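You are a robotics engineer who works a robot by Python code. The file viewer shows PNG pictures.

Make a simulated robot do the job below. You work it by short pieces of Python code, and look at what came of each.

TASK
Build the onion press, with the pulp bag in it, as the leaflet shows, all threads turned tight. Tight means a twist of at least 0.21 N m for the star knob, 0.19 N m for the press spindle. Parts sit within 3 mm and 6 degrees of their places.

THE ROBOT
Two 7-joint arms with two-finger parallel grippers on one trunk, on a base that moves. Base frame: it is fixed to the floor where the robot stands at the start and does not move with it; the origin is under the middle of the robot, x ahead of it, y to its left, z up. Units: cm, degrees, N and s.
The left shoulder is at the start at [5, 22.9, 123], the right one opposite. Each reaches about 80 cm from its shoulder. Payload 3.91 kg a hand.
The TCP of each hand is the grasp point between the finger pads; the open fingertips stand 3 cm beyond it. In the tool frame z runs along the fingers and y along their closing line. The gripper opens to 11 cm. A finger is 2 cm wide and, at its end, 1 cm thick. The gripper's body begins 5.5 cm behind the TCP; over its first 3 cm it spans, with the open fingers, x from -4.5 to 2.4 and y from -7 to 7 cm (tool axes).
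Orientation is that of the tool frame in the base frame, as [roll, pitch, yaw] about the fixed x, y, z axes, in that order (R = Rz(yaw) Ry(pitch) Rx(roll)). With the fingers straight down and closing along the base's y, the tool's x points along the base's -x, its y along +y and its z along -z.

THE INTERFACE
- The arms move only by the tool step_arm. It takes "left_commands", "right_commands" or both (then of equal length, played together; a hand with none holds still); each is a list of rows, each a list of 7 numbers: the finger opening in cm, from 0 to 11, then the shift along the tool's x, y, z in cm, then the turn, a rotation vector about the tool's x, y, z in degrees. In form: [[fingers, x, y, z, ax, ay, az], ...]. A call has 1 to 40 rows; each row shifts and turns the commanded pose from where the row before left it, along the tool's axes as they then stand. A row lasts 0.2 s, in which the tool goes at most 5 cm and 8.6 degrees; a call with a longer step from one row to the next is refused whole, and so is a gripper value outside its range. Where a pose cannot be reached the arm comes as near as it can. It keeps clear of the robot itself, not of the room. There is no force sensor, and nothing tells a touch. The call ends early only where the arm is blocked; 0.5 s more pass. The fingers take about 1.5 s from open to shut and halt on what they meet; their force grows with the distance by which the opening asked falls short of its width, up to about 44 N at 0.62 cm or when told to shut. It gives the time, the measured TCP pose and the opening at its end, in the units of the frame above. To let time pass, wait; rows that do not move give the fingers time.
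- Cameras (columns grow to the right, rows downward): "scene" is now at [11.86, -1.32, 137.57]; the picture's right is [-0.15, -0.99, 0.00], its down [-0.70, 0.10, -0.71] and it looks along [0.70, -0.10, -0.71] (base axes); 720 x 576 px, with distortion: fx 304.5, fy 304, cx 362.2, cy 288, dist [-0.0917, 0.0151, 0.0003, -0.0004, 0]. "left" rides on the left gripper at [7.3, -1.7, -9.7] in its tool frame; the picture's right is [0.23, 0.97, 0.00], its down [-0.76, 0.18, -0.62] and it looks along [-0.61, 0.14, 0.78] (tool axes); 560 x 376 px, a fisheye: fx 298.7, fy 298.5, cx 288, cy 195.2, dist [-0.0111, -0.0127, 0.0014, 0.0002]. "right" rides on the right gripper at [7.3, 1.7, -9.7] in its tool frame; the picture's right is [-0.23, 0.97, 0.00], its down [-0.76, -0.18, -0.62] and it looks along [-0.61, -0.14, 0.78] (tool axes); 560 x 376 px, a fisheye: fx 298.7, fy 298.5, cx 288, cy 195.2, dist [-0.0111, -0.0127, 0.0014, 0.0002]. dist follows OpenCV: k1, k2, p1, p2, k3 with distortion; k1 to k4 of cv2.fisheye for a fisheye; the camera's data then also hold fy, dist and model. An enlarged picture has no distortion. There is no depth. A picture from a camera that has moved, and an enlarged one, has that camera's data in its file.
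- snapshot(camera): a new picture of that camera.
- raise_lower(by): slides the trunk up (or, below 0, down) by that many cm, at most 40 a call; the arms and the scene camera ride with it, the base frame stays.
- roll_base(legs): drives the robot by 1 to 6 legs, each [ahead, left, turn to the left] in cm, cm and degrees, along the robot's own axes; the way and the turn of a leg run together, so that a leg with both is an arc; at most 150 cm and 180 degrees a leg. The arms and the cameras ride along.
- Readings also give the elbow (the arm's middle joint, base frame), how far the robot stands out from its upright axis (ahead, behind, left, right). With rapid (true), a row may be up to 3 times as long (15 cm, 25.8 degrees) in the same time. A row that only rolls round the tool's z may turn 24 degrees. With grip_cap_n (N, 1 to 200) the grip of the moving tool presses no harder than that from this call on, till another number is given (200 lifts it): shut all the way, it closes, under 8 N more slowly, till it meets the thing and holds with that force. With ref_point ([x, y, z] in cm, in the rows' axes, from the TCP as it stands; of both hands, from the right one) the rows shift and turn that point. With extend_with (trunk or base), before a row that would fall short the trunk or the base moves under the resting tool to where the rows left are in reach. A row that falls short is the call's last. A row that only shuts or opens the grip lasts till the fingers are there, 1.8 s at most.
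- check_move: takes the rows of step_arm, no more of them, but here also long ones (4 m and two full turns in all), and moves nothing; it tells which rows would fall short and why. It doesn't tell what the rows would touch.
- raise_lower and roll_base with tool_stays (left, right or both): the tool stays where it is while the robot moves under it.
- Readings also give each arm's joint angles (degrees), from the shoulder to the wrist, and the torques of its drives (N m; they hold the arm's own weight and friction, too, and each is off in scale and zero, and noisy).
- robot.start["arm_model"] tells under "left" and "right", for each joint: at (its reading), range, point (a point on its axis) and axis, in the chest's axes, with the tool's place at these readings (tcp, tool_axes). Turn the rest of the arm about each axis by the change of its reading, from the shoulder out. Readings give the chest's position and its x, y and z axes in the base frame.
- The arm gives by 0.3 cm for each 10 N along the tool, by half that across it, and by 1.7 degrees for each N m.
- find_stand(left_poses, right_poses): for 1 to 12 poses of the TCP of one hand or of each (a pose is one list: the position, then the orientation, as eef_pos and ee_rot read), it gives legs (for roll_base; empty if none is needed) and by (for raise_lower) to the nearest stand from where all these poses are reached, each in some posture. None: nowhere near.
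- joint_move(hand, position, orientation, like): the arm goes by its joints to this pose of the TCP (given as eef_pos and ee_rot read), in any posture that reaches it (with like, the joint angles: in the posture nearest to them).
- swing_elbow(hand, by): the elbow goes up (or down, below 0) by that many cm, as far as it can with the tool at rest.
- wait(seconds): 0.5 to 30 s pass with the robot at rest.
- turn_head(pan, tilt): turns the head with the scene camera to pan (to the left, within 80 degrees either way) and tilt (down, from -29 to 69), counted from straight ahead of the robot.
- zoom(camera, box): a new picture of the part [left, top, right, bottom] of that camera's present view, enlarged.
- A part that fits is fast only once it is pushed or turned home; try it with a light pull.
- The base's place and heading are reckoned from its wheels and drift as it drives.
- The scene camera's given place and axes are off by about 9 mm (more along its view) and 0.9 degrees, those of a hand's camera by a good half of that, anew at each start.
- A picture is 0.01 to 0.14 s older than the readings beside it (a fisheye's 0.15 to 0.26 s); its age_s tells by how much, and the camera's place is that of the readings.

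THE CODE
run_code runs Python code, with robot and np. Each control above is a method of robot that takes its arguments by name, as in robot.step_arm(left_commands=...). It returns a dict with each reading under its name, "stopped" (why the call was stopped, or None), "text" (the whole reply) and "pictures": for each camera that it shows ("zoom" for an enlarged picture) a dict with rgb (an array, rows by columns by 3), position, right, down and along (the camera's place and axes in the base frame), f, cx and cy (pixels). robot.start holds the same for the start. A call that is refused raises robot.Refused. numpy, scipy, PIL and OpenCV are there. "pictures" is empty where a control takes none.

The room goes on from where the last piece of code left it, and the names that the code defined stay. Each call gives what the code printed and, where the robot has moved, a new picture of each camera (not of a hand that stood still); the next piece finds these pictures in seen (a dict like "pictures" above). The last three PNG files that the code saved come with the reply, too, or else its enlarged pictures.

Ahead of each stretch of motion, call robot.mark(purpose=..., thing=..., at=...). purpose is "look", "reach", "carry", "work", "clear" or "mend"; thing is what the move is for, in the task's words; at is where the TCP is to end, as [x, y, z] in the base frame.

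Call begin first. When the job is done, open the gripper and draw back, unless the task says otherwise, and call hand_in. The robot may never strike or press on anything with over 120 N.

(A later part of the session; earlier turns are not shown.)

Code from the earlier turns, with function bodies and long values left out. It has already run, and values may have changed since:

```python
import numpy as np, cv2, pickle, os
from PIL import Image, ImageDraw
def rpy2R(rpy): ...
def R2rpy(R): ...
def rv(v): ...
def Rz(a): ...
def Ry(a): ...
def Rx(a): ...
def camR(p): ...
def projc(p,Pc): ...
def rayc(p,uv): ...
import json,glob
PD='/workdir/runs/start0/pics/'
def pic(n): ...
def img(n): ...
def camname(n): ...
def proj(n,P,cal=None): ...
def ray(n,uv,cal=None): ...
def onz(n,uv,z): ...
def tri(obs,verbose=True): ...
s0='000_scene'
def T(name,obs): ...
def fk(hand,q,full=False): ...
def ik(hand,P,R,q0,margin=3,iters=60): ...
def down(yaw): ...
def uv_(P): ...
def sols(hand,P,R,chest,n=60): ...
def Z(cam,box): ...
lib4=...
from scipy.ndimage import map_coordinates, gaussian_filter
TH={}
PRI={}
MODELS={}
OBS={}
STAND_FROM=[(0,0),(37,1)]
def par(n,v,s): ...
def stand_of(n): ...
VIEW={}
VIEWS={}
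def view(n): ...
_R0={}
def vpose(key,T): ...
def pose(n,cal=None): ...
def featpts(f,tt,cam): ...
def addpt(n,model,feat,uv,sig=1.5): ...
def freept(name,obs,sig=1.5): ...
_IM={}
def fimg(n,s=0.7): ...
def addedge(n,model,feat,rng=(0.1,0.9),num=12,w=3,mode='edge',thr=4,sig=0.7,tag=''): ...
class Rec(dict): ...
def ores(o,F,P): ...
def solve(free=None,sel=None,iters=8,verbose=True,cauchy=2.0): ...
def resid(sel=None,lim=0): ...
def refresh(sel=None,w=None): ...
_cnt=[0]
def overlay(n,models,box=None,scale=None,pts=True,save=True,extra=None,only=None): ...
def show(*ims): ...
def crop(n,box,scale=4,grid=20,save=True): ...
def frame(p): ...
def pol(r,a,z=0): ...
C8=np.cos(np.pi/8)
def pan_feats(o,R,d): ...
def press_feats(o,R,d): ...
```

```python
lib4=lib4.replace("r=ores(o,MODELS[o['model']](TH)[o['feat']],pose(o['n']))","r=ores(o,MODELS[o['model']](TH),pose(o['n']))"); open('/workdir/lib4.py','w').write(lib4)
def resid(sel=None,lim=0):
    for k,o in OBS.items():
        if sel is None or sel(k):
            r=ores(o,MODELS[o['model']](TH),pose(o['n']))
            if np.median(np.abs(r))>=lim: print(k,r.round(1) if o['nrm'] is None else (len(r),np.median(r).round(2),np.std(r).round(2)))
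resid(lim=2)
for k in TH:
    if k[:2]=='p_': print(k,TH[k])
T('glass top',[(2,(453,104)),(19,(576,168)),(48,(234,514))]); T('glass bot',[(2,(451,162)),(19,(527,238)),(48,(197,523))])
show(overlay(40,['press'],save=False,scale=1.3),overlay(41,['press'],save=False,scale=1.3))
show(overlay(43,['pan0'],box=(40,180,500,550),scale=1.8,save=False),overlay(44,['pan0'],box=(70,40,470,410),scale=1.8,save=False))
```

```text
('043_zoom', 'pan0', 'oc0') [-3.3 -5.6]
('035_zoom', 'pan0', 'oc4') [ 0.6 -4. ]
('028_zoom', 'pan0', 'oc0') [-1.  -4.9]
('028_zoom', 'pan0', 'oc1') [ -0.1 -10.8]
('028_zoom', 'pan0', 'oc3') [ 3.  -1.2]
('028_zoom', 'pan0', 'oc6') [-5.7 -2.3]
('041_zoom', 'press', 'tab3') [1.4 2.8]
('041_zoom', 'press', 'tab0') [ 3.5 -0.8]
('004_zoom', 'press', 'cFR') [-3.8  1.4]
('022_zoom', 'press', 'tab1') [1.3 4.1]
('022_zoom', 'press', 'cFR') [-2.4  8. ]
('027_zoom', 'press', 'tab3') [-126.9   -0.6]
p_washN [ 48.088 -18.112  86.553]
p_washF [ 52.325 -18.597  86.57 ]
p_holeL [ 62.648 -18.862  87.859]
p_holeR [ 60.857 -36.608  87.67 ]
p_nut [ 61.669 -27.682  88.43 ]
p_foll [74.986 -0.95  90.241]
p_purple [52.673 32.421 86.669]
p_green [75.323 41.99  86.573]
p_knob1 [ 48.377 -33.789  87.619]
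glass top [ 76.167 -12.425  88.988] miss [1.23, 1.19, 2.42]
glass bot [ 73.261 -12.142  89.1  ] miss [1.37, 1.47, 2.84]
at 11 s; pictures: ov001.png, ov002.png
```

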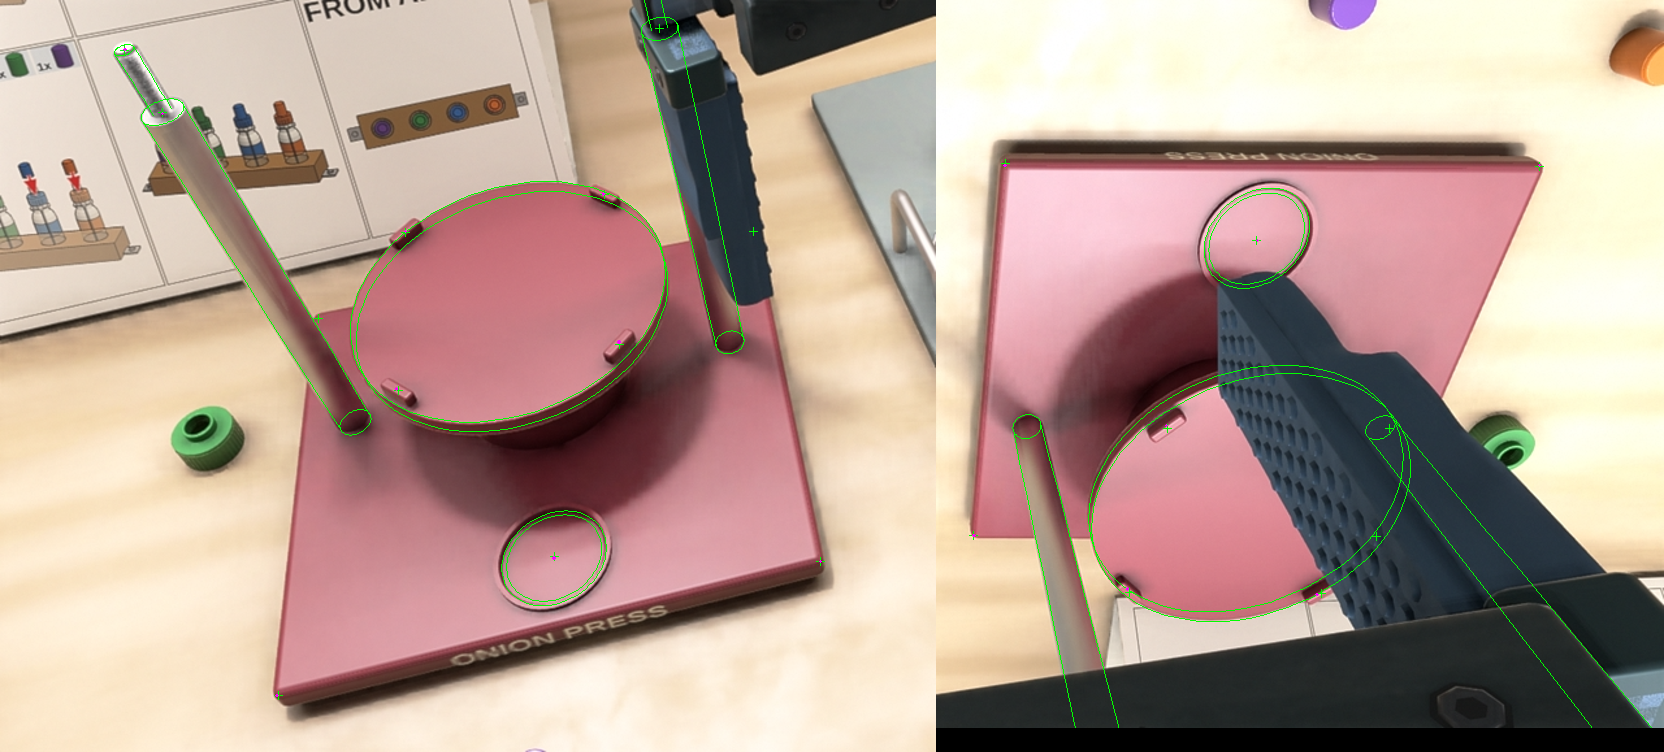

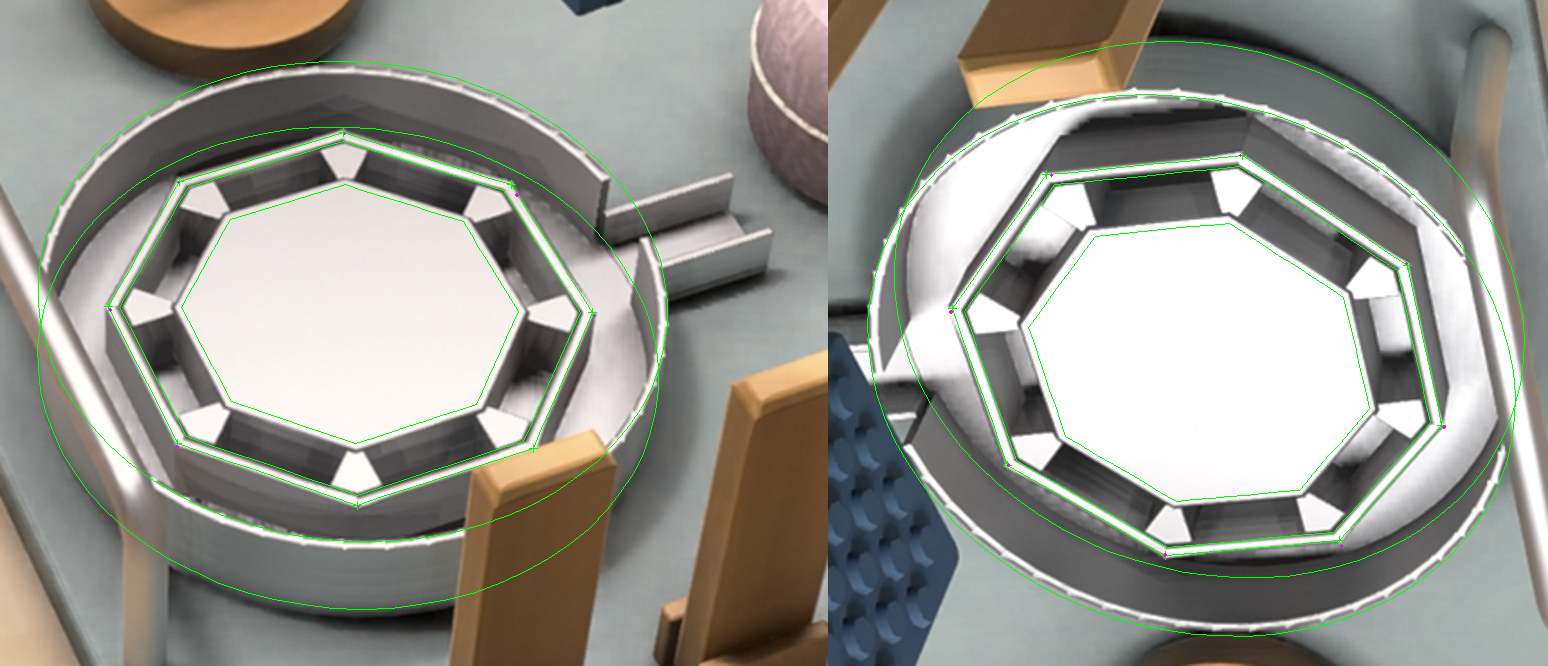

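```python
OBS.pop(('027_zoom','press','tab3')); addpt(27,'press','tab0',(278,218),2.5); OBS.pop(('028_zoom','pan0','oc1')); OBS.pop(('022_zoom','press','cFR'))
TH['pan_d'][[1,2,3,6]]=[3.12,5.92,0.62,4.22]; TH['press_d'][[1,2]]=[2.2,2.42]
def pan_edges(n,m,skip=(),w=3,rim=(0.06,0.94)):
    for k in range(8):
        if k in skip: continue
        addedge(n,m,'om%d'%k,(0.15,0.85),6,w,'ridge',6); addedge(n,m,'ie%d'%k,(0.25,0.75),5,w,'edge',10)
    if rim: addedge(n,m,'rim',rim,40,w+1,'ridge',6)
pan_edges(43,'pan0'); pan_edges(44,'pan0'); pan_edges(35,'pan0',skip=(5,7)); pan_edges(28,'pan0',skip=(5,6)); pan_edges(42,'pan0',w=2,rim=None); pan_edges(2,'pan0',w=2,skip=(5,6,7),rim=None)
def post_edges(n,nm,rng=(0.1,0.9),w=3,stud=False,m='press'):
    for q in 'ab':
        if rng: addedge(n,m,'post'+nm+q,rng,12,w,'edge',4)
        if stud: addedge(n,m,'stud'+nm+q,(0.3,0.85),6,w,'edge',4)
post_edges(40,'L'); post_edges(41,'R',(0.05,0.45)); post_edges(42,'R'); post_edges(42,'L'); post_edges(34,'L',(0.03,0.4)); post_edges(34,'R',(0.03,0.55)); post_edges(4,'R'); post_edges(27,'R',(0.55,0.95)); post_edges(27,'L',(0.5,0.7))
addedge(40,'press','plat',(-0.2,0.2),20,4); addedge(34,'press','plat',(-0.3,0.12),20,4); addedge(41,'press','plat',(-0.28,-0.02),20,4); addedge(27,'press','plat',(-0.2,0.2),20,4); addedge(22,'press','plat',(-0.3,-0.1),12,4)
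def cyl_feats(o,R,r,h,r2=None):
    r2=r if r2 is None else r2; t=o+R[:,2]*h
    return {'bot':('circ',o,R,r),'top':('circ',t,R,r2),'sa':('sil',o,t,r,1,r2),'sb':('sil',o,t,r,-1,r2),'tc':('pt',t),'bc':('pt',o)}
par('glass0',[76,-12.5,85.9],[3,3,3]); par('glass_d',[2.1,5],[.5,2])
MODELS['glass0']=lambda T:cyl_feats(T['glass0'],np.eye(3),*T['glass_d'])
for n,a,b in [(2,(453,104),(451,162)),(19,(576,168),(527,238)),(48,(197,523),(234,514))]:
    addpt(n,'glass0','tc',a,2); addpt(n,'glass0','bc',b,3)
# staves: origin at the top's middle, x along the normal
def stave_feats(o,R,d):
    F={}; W=lambda v:o+R@np.array(v,float); t,w,L,c=d[0]/2,d[1]/2,d[2],d[3]
    F['tc']=('pt',o)
    for sx,a in ((1,'p'),(-1,'m')):
        for sy,b in ((1,'p'),(-1,'m')):
            F['v'+a+b]=('seg',W([sx*t,sy*w,-c]),W([sx*t,sy*w,-L+c]))
        F['tx'+a]=('seg',W([sx*t,-w,-c]),W([sx*t,w,-c])); F['ty'+a]=('seg',W([-t,sx*w,-c]),W([t,sx*w,-c]))
        F['ux'+a]=('seg',W([sx*(t-c),-w+c,0]),W([sx*(t-c),w-c,0])); F['uy'+a]=('seg',W([-t+c,sx*(w-c),0]),W([t-c,sx*(w-c),0]))
        F['bx'+a]=('seg',W([sx*t,-w,-L+c]),W([sx*t,w,-L+c])); F['by'+a]=('seg',W([-t,sx*w,-L+c]),W([t,sx*w,-L+c]))
    return F
par('stave_d',[0.8,2.4,8.2,0.12],[.3,.5,2,0])
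tops={ # F = front row, B = back row; 0 = leftmost
 'F0':[(46,(182,333)),(45,(447,278)),(36,(143,124)),(2,(205,371))],'F1':[(46,(303,290)),(45,(350,291)),(36,(270,193)),(2,(294,368))],
 'F2':[(46,(418,247)),(45,(255,302)),(36,(406,272)),(2,(385,364))],'F3':[(46,(528,207)),(45,(163,314)),(36,(560,358)),(2,(472,361))],
 'B0':[(46,(99,202)),(45,(486,396)),(36,(200,32)),(2,(216,288)),(43,(342,441))],'B1':[(46,(214,164)),(45,(398,407)),(36,(318,93)),(2,(300,286)),(43,(486,391))],
 'B2':[(46,(323,127)),(45,(312,416)),(36,(448,160)),(2,(383,284)),(43,(623,344))],'B3':[(46,(427,91)),(45,(229,425)),(36,(591,235)),(2,(465,282))]}
for s,L in tops.items():
    P=tri(L,False); par('s'+s,[*P,-7,0,0],[2,2,2,5,1,1]); MODELS['s'+s]=(lambda T,k='s'+s:stave_feats(*frame(T[k]),T['stave_d']))
    for n,uv in L: addpt(n,'s'+s,'tc',uv,1.5)
solve(); refresh(); solve(verbose=False); resid(lim=1.5)
show(overlay(46,['s'+s for s in tops],box=(20,50,600,500),scale=1.6,save=False),overlay(45,['s'+s for s in tops],box=(120,190,560,450),scale=2,save=False))
show(overlay(19,['glass0'],box=(460,110,660,300),scale=3,save=False),overlay(2,['glass0'],box=(400,70,510,200),scale=4,save=False),overlay(43,['glass0'],box=(380,0,500,130),scale=4,save=False))
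```

```text
n 1163 median |res| px 0.25
  m_scene [-0.631  0.15  -0.246  0.157  0.358  0.208] +- [0.1  0.18 0.16 0.07 0.15 0.13]
  m_left [ 0.224 -0.088  0.159  0.328 -0.263  0.098] +- [0.14 0.18 0.2  0.1  0.15 0.16]
  m_right [ 0.119  0.234 -0.274  0.139 -0.032 -0.187] +- [0.14 0.18 0.21 0.1  0.13 0.15]
  stand0 [-0.426 -0.861 -0.13 ] +- [0.17 0.22 0.08]
  stand1 [0. 0. 0.] +- [0. 0. 0.]
  pan_d [ 4.319  3.138  5.934  0.525 -1.3    6.05   4.24   0.048] +- [0.03 0.02 0.04 0.01 1.   1.   0.03 0.01]
  pan0 [ 64.533   2.267  87.284 -96.882] +- [0.29 0.25 0.36 0.22]
  press_d [ 9.665  2.     2.2    0.384  6.829  6.861  0.7    6.388  0.513  8.858 20.147 23.055  0.745  0.3   12.672  7.024 11.068] +- [0.1  1.   1.   0.12 0.05 0.11 0.5  0.06 0.04 0.06 0.18 0.19 0.01 0.2  0.1  0.18 0.09]
  press [ 70.457  27.021  85.97  -13.346] +- [0.32 0.17 0.38 0.21]
  glass0 [ 74.675 -12.432  86.093] +- [0.43 0.35 0.43]
  glass_d [2.1   5.353] +- [0.5  0.18]
  stave_d [0.8  2.4  8.2  0.12] +- [0.3 0.5 2.  0. ]
  sF0 [49.629  5.074 94.076 -7.     0.     0.   ] +- [0.21 0.21 0.34 5.   1.   1.  ]
  sF1 [49.118  0.353 94.077 -7.     0.     0.   ] +- [0.22 0.24 0.34 5.   1.   1.  ]
  sF2 [48.572 -4.321 94.118 -7.     0.     0.   ] +- [0.22 0.27 0.33 5.   1.   1.  ]
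  sF3 [48.056 -9.009 94.138 -7.     0.     0.   ] +- [0.23 0.29 0.33 5.   1.   1.  ]
  sB0 [55.642  4.407 93.973 -7.     0.     0.   ] +- [0.25 0.22 0.34 5.   1.   1.  ]
  sB1 [55.096 -0.311 94.019 -7.     0.     0.   ] +- [0.25 0.25 0.34 5.   1.   1.  ]
  sB2 [54.547 -4.998 94.073 -7.     0.     0.   ] +- [0.25 0.28 0.34 5.   1.   1.  ]
  sB3 [54.036 -9.686 94.088 -7.     0.     0.   ] +- [0.26 0.3  0.34 5.   1.   1.  ]
('043_zoom', 'pan0', 'oc0') [-4.  -5.1]
('044_zoom', 'pan0', 'oc7') [ 0.4 -3. ]
('044_zoom', 'pan0', 'oc2') [-1.5 -4. ]
('044_zoom', 'pan0', 'oc3') [-1.9 -1.9]
('044_zoom', 'pan0', 'oc6') [-3.5 -1.4]
('035_zoom', 'pan0', 'oc0') [-2.3  1.1]
('035_zoom', 'pan0', 'oc1') [-2.3  3.4]
('035_zoom', 'pan0', 'oc2') [-3.6  0.5]
('035_zoom', 'pan0', 'oc4') [ 0.3 -2.8]
('028_zoom', 'pan0', 'oc7') [-0.3 -3. ]
('028_zoom', 'pan0', 'oc0') [-1.6 -5.9]
('028_zoom', 'pan0', 'oc3') [ 2.4 -1.9]
('028_zoom', 'pan0', 'oc6') [-6.6 -3.6]
('041_zoom', 'press', 'tab0') [ 3.  -1.2]
('042_zoom', 'press', 'cFL') [0.4 3. ]
('034_zoom', 'press', 'tab3') [-1.   2.3]
('018_zoom', 'press', 'cFR') [-0.4  3.1]
('004_zoom', 'press', 'cFR') [-4.3  1.4]
('022_zoom', 'press', 'tab1') [1.2 4.4]
('022_zoom', 'press', 'cFL') [-1.3  2.4]
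('047_zoom', 'p_nut', 'p') [0.3 2.9]
('044_zoom', 'pan0', 'om7') (6, np.float64(1.54), np.float64(0.25))
('035_zoom', 'pan0', 'om0') (5, np.float64(2.21), np.float64(1.56))
('048_zoom', 'glass0', 'bc') [-0.9 -3.8]
('036_zoom', 'sF1', 'tc') [-1.1  2.4]
('043_zoom', 'sB0', 'tc') [-0.3 -2.9]
at 11 s; pictures: ov003.png, ov004.png
```

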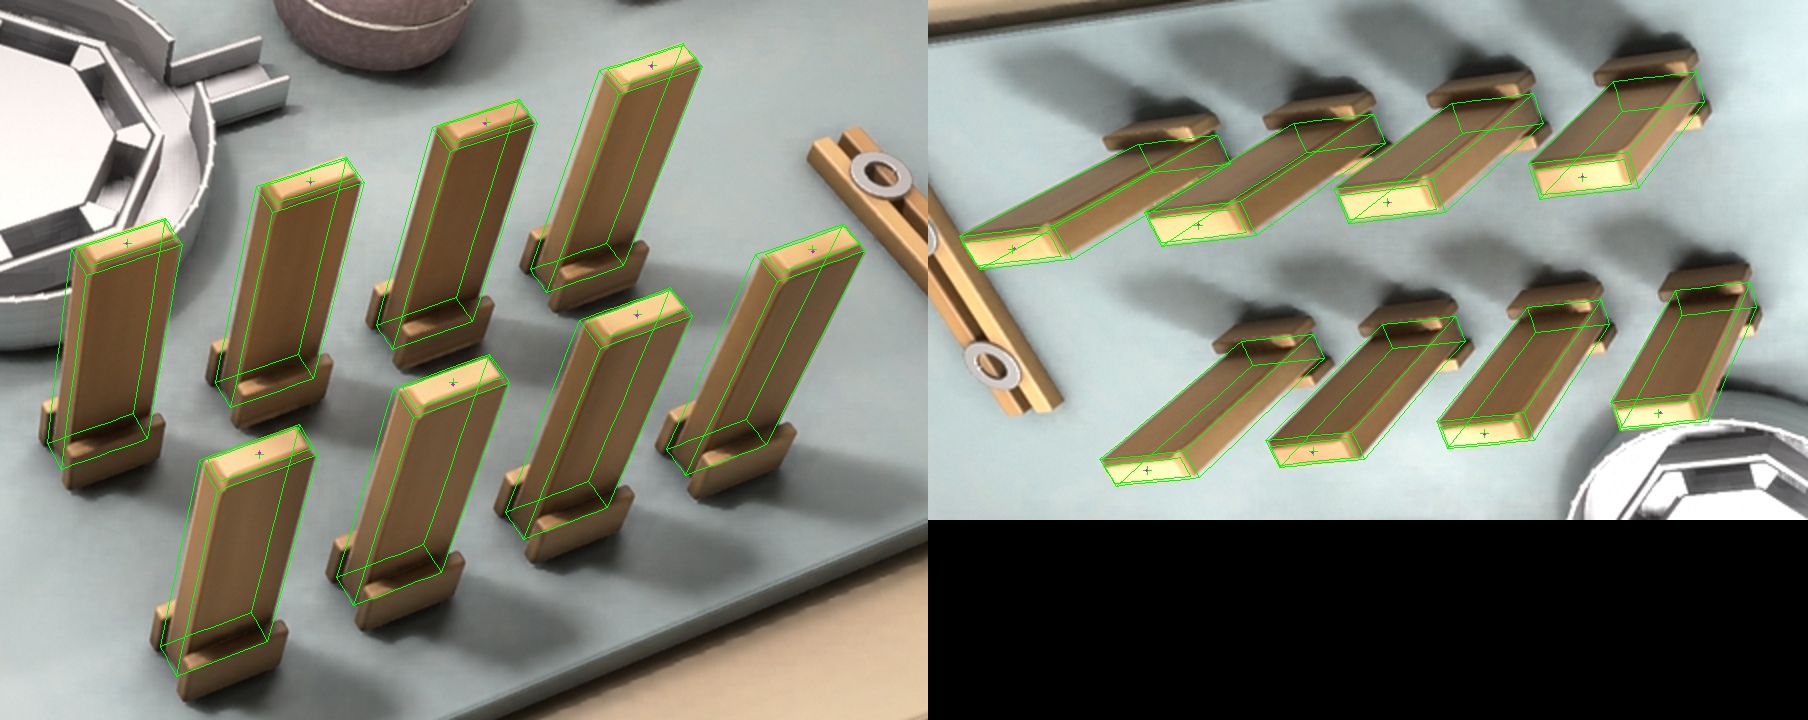

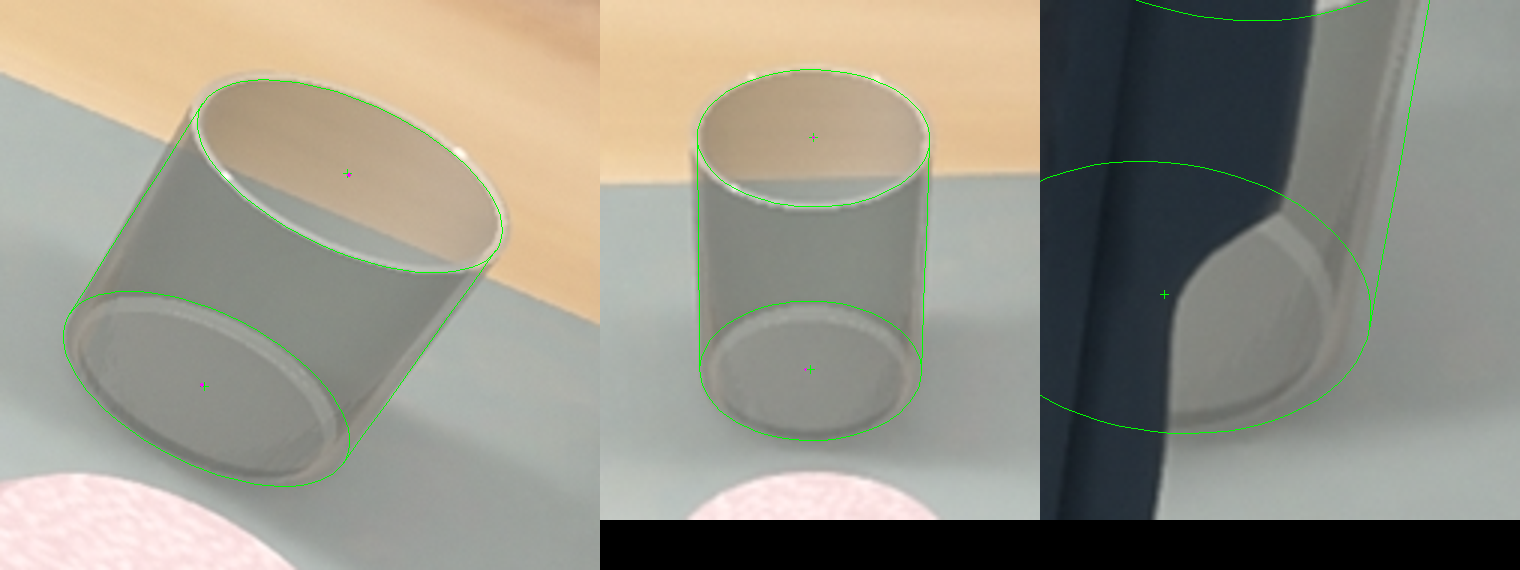

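```python
ch=np.array([18.76,29.82,123.0])
Pg=np.array([71.5,-11.7,103.5])
qa,e=ik('right',Pg-ch,down(-13),[79,48,-95,54,92,-75,16]); print(qa,e)
qb,e=ik('right',Pg-ch,down(-13),[79,48,-95,54,-88,75,-160]); print(qb,e)
q0=np.array([-27.4,146.7,44.9,128.4,-48.5,63.5,-116.2])
for q1 in (qa,qb):
    for s in np.linspace(0,1,9):
        p,R,pts,ax=fk('right',q0+s*(q1-q0),True); print((p+ch).round(),R[:,2].round(2),(pts[3]+ch).round())
    print()
Z('scene',[275,130,435,330]); Z('scene',[0,200,130,370]); Z('scene',[0,0,360,260])
```

```text
[ 91.699  57.402 -93.633  73.596  91.507 -88.138  29.142] 0.005195078460451917
[  91.682   57.395  -93.621   73.59   -88.506   88.146 -150.853] 0.005322001659106443
[ 51.  15. 115.] [-0. -0. -1.] [ 37.  -9. 146.]
[ 58.  14. 123.] [ 0.25  0.49 -0.84] [ 30. -14. 145.]
[ 65.   5. 133.] [ 0.67  0.63 -0.39] [ 25. -18. 141.]
[ 69. -10. 138.] [0.94 0.34 0.02] [ 22. -22. 135.]
[ 71. -25. 134.] [ 0.99 -0.11  0.07] [ 22. -24. 129.]
[ 73. -31. 122.] [ 0.9  -0.35 -0.24] [ 25. -24. 124.]
[ 74. -28. 110.] [ 0.71 -0.29 -0.64] [ 31. -23. 121.]
[ 74. -19. 103.] [ 0.39 -0.1  -0.91] [ 37. -21. 120.]
[ 71. -12. 103.] [ 0.  0. -1.] [ 42. -18. 123.]

[ 51.  15. 115.] [-0. -0. -1.] [ 37.  -9. 146.]
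[ 57.   5. 120.] [ 0.18  0.02 -0.98] [ 30. -14. 145.]
[ 58.  -6. 122.] [ 0.29  0.05 -0.95] [ 25. -18. 141.]
[ 58. -14. 120.] [ 0.34  0.11 -0.93] [ 22. -22. 135.]
[ 58. -19. 115.] [ 0.33  0.2  -0.92] [ 22. -24. 129.]
[ 60. -19. 109.] [ 0.26  0.28 -0.92] [ 25. -24. 124.]
[ 64. -16. 104.] [ 0.16  0.3  -0.94] [ 31. -23. 121.]
[ 68. -13. 102.] [ 0.06  0.21 -0.98] [ 37. -21. 120.]
[ 71. -12. 104.] [ 0.  0. -1.] [ 42. -18. 123.]

049_zoom scene [275 130 435 330]
050_zoom scene [  0 200 130 370]
051_zoom scene [  0   0 360 260]
at 11 s; pictures: 049_zoom.png, 050_zoom.png, 051_zoom.png
```

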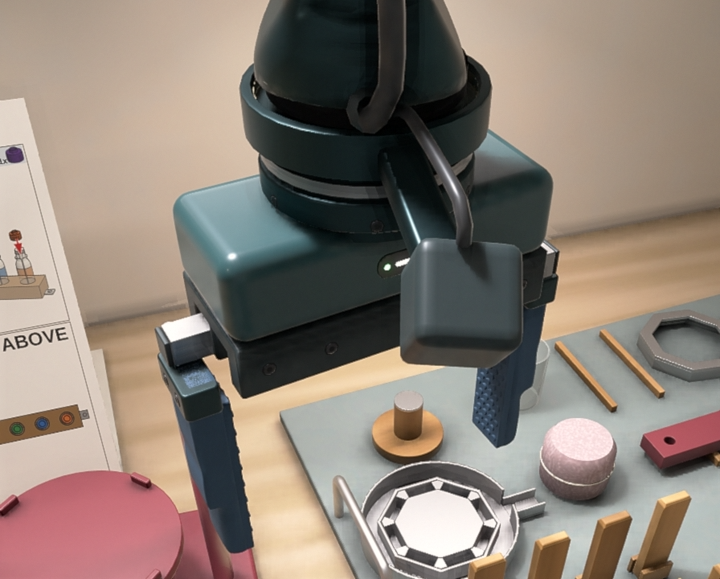

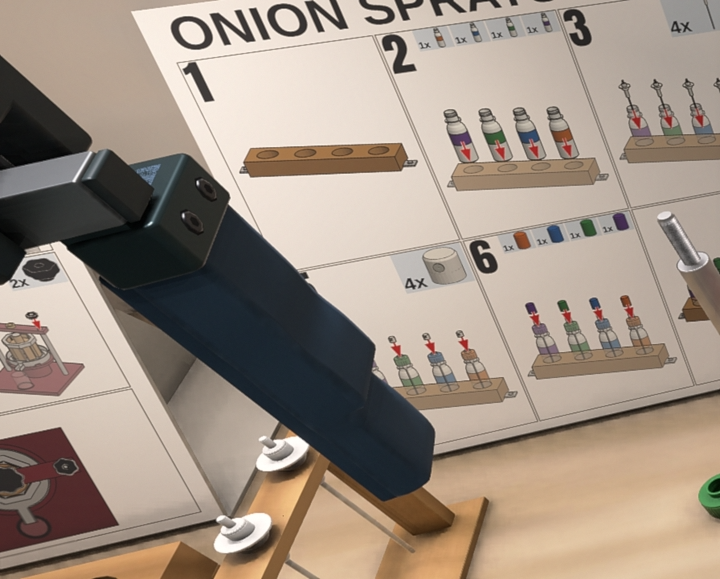

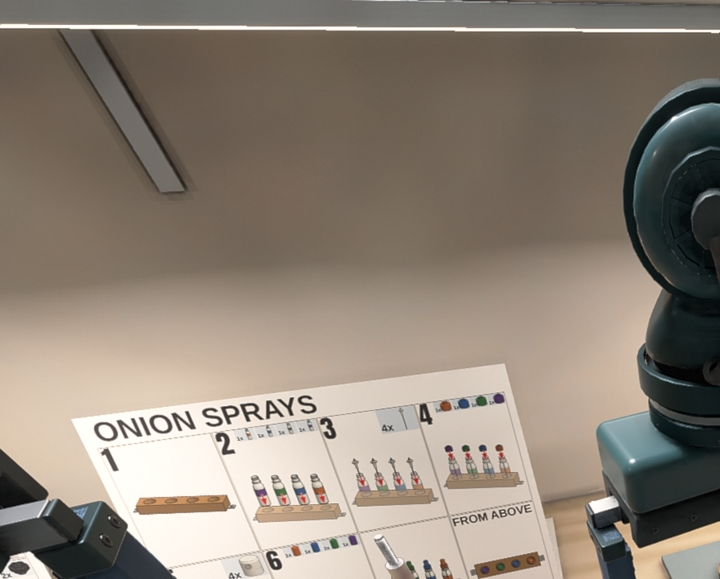

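```python
print(sorted(os.listdir(PD))[-40:-24])
def plane(n,a,b):
    t,d=ray(n,[a,b]); nn=np.cross(d[0],d[1]); nn/=np.linalg.norm(nn); return nn,nn@t
n1,c1=plane(s0,(113,22),(132,67)); n2,c2=plane(51,(75,32),(173,190))
for z in [128,132,136,138]: print(uv_(np.linalg.solve(np.array([n1,n2,[0,0,1]]),[c1,c2,z])))
print('brace foot',uv_(tri([(s0,(133,68)),(51,(173,191))])))
print('leaflet TR',uv_(tri([(4,(462,76)),(51,(504,364))])),'4',uv_(tri([(4,(367,123)),(51,(424,416))])))
print('leaflet foot',uv_(onz(40,[(0,258),(225,208)],84.7)))
print('tray',uv_(onz('038_scene' if os.path.exists(PD+'038_scene.json') else sorted(glob.glob(PD+'*_scene.json'))[-1].split('/')[-1][:-5],[(390,402),(327,270),(592,305)],85.9)))
tcp=np.array([50.72,15.07,114.8]); Rt=down(0)
def onx(n,uv,x,tcp,Rt):
    t,d=ray(n,uv); t=(t-tcp)@Rt; d=d@Rt; return t+d*((x-t[0])/d[:,0])[:,None]
print('plate corners',onx(49,[(240,397),(232,345),(232,335),(228,255),(553,180)],2.4,tcp,Rt))
print('finger',onx(49,[(252,545),(232,553),(222,400),(196,420),(175,352)],1.0,tcp,Rt), onx(49,[(500,446),(515,440),(530,320)],1.0,tcp,Rt))
print('cam box',onx(49,[(405,358),(518,365),(415,245),(520,250)],10.2,tcp,Rt))
```

```text
['032_zoom.json', '032_zoom.png', '033_zoom.json', '033_zoom.png', '034_zoom.json', '034_zoom.png', '035_zoom.json', '035_zoom.png', '036_zoom.json', '036_zoom.png', '039_left.json', '039_left.png', '039_right.json', '039_right.png', '039_scene.json', '039_scene.png']
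[[100.955  61.436 128.   ]]
[[100.721  61.399 132.   ]]
[[100.487  61.362 136.   ]]
[[100.371  61.344 138.   ]]
[110.942  43.41  127.452] miss [0.08, 0.08]
brace foot [[101.826  61.837 127.452]]
[ 97.625  19.441 110.853] miss [0.04, 0.04]
[ 97.304  29.962 106.931] miss [0.06, 0.06]
leaflet TR [[ 92.829  35.936 110.853]] 4 [[ 90.704  46.245 106.931]]
leaflet foot [[77.519 65.1   84.7  ]
 [77.353 51.06  84.7  ]]
tray [[ 44.275  19.213  85.9  ]
 [ 81.059  21.31   85.9  ]
 [ 49.689 -34.93   85.9  ]]
plate corners [[  2.4     5.875  -5.855]
 [  2.4     5.874  -7.798]
 [  2.4     5.83   -8.132]
 [  2.4     5.614 -10.623]
 [  2.4    -4.789 -10.111]]
finger [[ 1.     5.888  2.701]
 [ 1.     6.694  2.698]
 [ 1.     6.061 -4.712]
 [ 1.     6.995 -4.265]
 [ 1.     7.188 -7.063]] [[ 1.    -5.387  2.755]
 [ 1.    -6.154  2.758]
 [ 1.    -5.948 -3.589]]
cam box [[ 10.2     4.856 -12.507]
 [ 10.2     2.094 -11.256]
 [ 10.2     4.723 -14.9  ]
 [ 10.2     2.457 -14.131]]
at 11 s; pictures: none, as the robot has not moved
```

```python
lib5=r'''
LAST={}
LOG=[]
def keep(r):
    if 'right_eef_pos' in r:
        LAST.update({k:v for k,v in r.items() if k!='pictures'}); LOG.append({k:v for k,v in r.items() if k not in('pictures','text')})
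    return r
def cur(h='right'): return np.array(LAST[h+'_eef_pos'],float), rpy2R(LAST[h+'_ee_rot'])
def yawof(R): return np.degrees(np.arctan2(-R[1,0],-R[0,0]))
def rep(r=None,h='right'):
    r=r or LAST; p,R=cur(h)
    print('t',r['time'],'pos',p,'yaw %.2f'%yawof(R),'zaxis',R[:,2].round(4),'gap',r[h+'_finger_gap'],'q',r[h+'_joint angles'],'tq',r[h+'_joint torques'],'chest z',r['chest position'][2],'STOP '+str(r['stopped']) if r.get('stopped') else '')
def lastpic(cam): return os.path.basename(sorted(glob.glob(PD+'*_%s.json'%cam))[-1])[:-5]
'''
open('/workdir/lib5.py','w').write(lib5); exec(lib5)
Pg=np.array([74.4,-12.35,101.5])
qb,e=ik('right',Pg-ch,down(-13),qb); print(qb,e)
robot.mark(purpose='reach',thing='glass',at=[74.7,-12.4,91.0])
r=keep(robot.joint_move(hand='right',position=Pg.tolist(),orientation=R2rpy(down(-13)).tolist(),like=qb.tolist()))
print(r['text'])
```

```text
[  89.336   51.439  -93.978   62.439  -88.283   85.824 -156.043] 0.004993681070731564
time: 15.1
left_eef_pos: [50.72, 44.62, 121.67]
left_ee_rot: [-179.9, 0.0, 180.0]
left_finger_gap: 10.98
left_joint angles: [108.5, 43.8, -73.4, 121.6, -62.1, 106.7, -95.9]
left_joint torques: [9.82, -1.0, 4.06, -2.18, 0.01, -0.07, 0.01]
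left_elbow: [46.13, 72.63, 131.12]
right_eef_pos: [74.35, -12.44, 101.51]
right_ee_rot: [179.9, 0.1, 166.8]
right_finger_gap: 11.01
right_joint angles: [88.0, 51.5, -91.5, 62.4, -89.7, 86.6, -156.0]
right_joint torques: [13.39, 0.19, 6.51, 0.57, 0.02, -0.17, -0.02]
right_elbow: [44.62, -15.7, 122.2]
trunk travel left (down, up): [-45.0, 5.3]
robot x, y, heading: [18.76, 29.82, -0.4]
stands out: [60.4, 29.5, 49.5, 51.8]
chest position: [18.77, 29.85, 123.11]
chest axes: [[1.0, -0.0023, 0.0001], [0.0023, 1.0, 0.0001], [-0.0001, -0.0001, 1.0]]
head pan, tilt: [-28.0, 45.9]
at 15 s; pictures: scene, right
```

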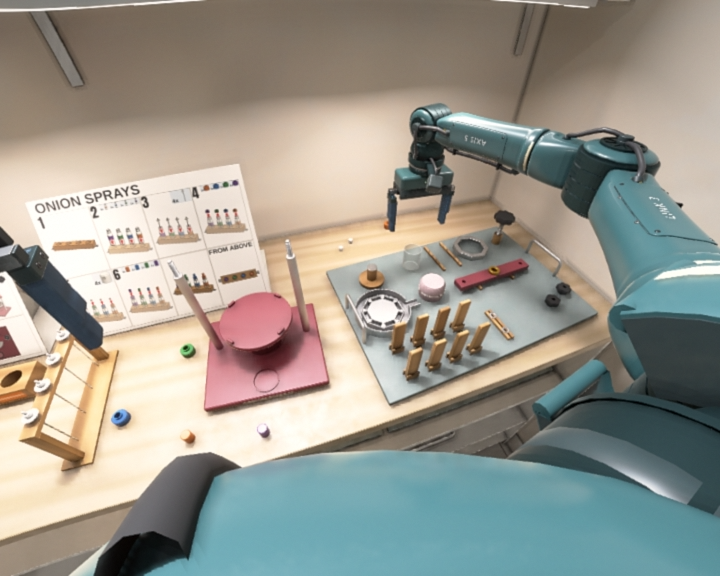

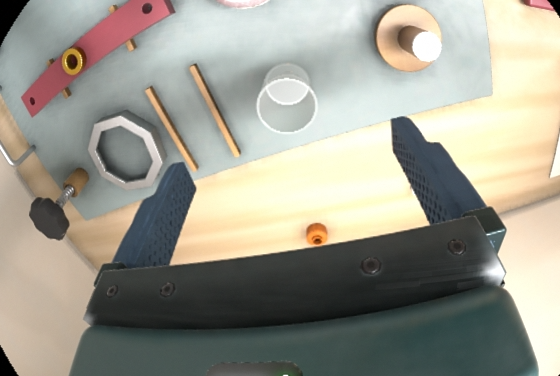

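```python
print(lastpic('scene'),lastpic('right'),view(lastpic('scene')),pic(lastpic('scene'))['position'],pic('039_scene')['position'])
a=Z('right',[235,45,345,155]); b=Z('right',[10,0,260,250]); c=Z('right',[290,0,500,260])
d=Z('scene',[355,180,485,300]); e=Z('scene',[160,230,340,420])
show(overlay(a,['glass0'],save=False,scale=1),overlay(b,['p_holeL','p_holeR','p_nut'],save=False,scale=1),overlay(c,['p_foll'],save=False,scale=1))
show(overlay(d,['glass0','p_foll'],save=False,scale=1.2),overlay(e,['press'],save=False,scale=1.2))
```

```text
053_scene 053_right v053_scene [ 29.58  25.68 137.52] [ 29.59  25.69 137.45]
054_zoom right [235  45 345 155]
055_zoom right [ 10   0 260 250]
056_zoom right [290   0 500 260]
057_zoom scene [355 180 485 300]
058_zoom scene [160 230 340 420]
at 15 s; pictures: ov005.png, ov006.png
```

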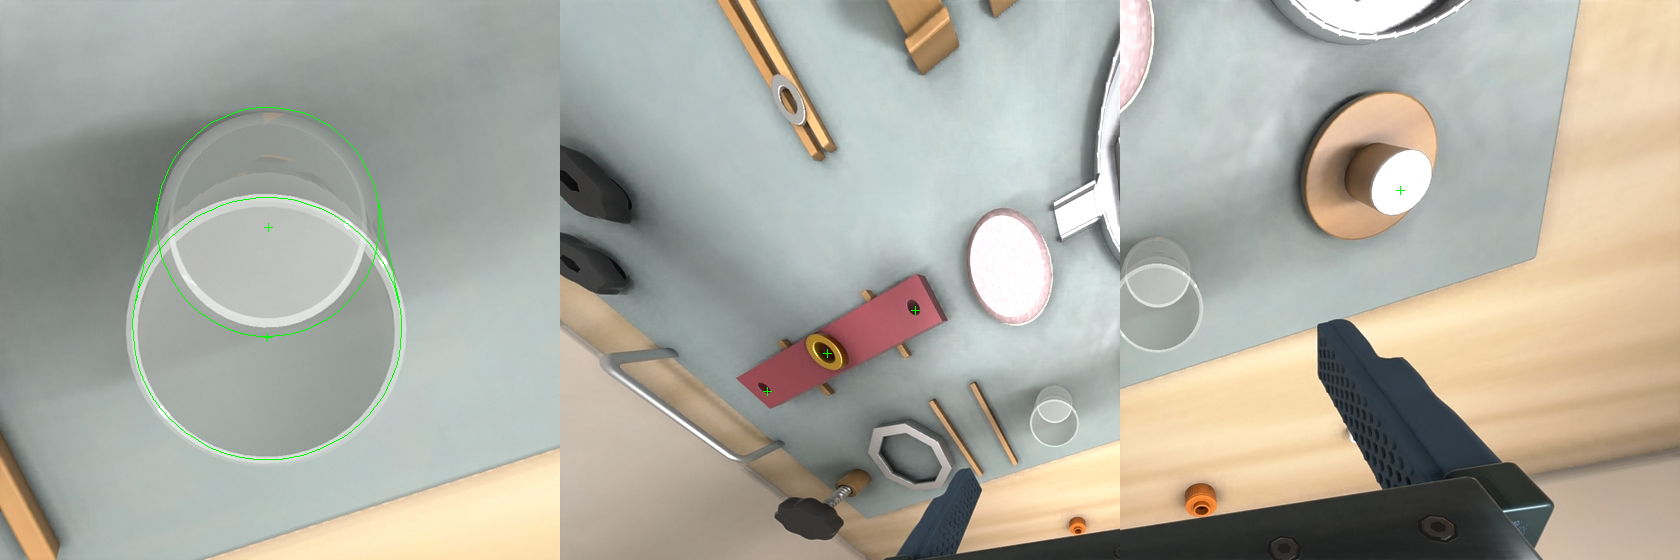

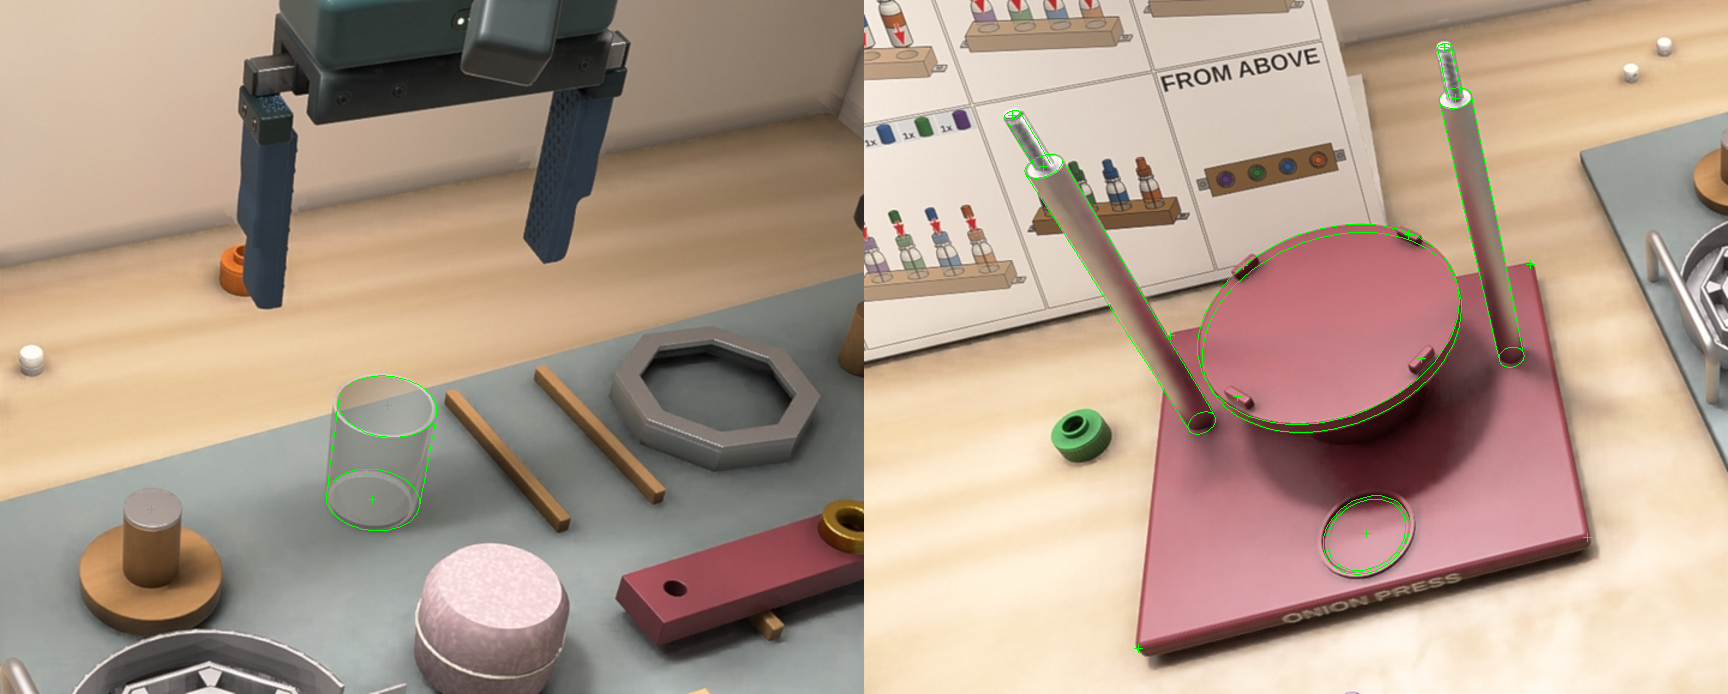

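```python
for n,p,rr in [('000_right',[31.99,-14.72,114.79],[-180,0,-180]),('039_right',[50.69,15.08,114.8],[-180,0,179.9]),('053_right',[74.35,-12.44,101.51],[179.9,.1,166.8]),('000_left',[31.96,14.86,121.7],[-179.9,0,-179.9]),('039_left',[50.73,44.63,121.65],[-179.9,0,180])]:
    R=rpy2R(rr); print(n,(pic(n)['position']-p)@R,(R.T@camR(pic(n))).T.ravel().round(4))
a=Z('right',[140,145,230,235]); b=Z('right',[370,100,470,200]); c=Z('right',[80,200,510,330])
show(crop(a,(0,0,560,560),1.5,40,False),crop(b,(0,0,560,560),1.5,40,False))
show(crop('053_right',(80,220,200,330),6,20,False),crop('053_right',(350,200,510,300),6,20,False))
show(crop(49,(150,280,400,570),3,20,False),crop(57,(180,0,540,270),3,20,False))
```

```text
000_right [ 7.42  1.77 -9.74] [-0.227  0.974 -0.001 -0.761 -0.178 -0.623 -0.607 -0.141  0.782]
039_right [ 7.453  1.767 -9.82 ] [-0.227  0.974 -0.    -0.762 -0.178 -0.623 -0.607 -0.141  0.782]
053_right [ 7.384  1.835 -9.65 ] [-0.227  0.974  0.001 -0.762 -0.177 -0.623 -0.606 -0.142  0.782]
000_left [ 7.283 -1.824 -9.707] [ 0.226  0.974 -0.001 -0.762  0.176 -0.623 -0.607  0.141  0.782]
039_left [ 7.2   -1.737 -9.857] [ 0.227  0.974  0.001 -0.761  0.178 -0.623 -0.607  0.141  0.782]
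059_zoom right [140 145 230 235]
060_zoom right [370 100 470 200]
061_zoom right [ 80 200 510 330]
at 15 s; pictures: ov007.png, ov008.png, ov009.png
```

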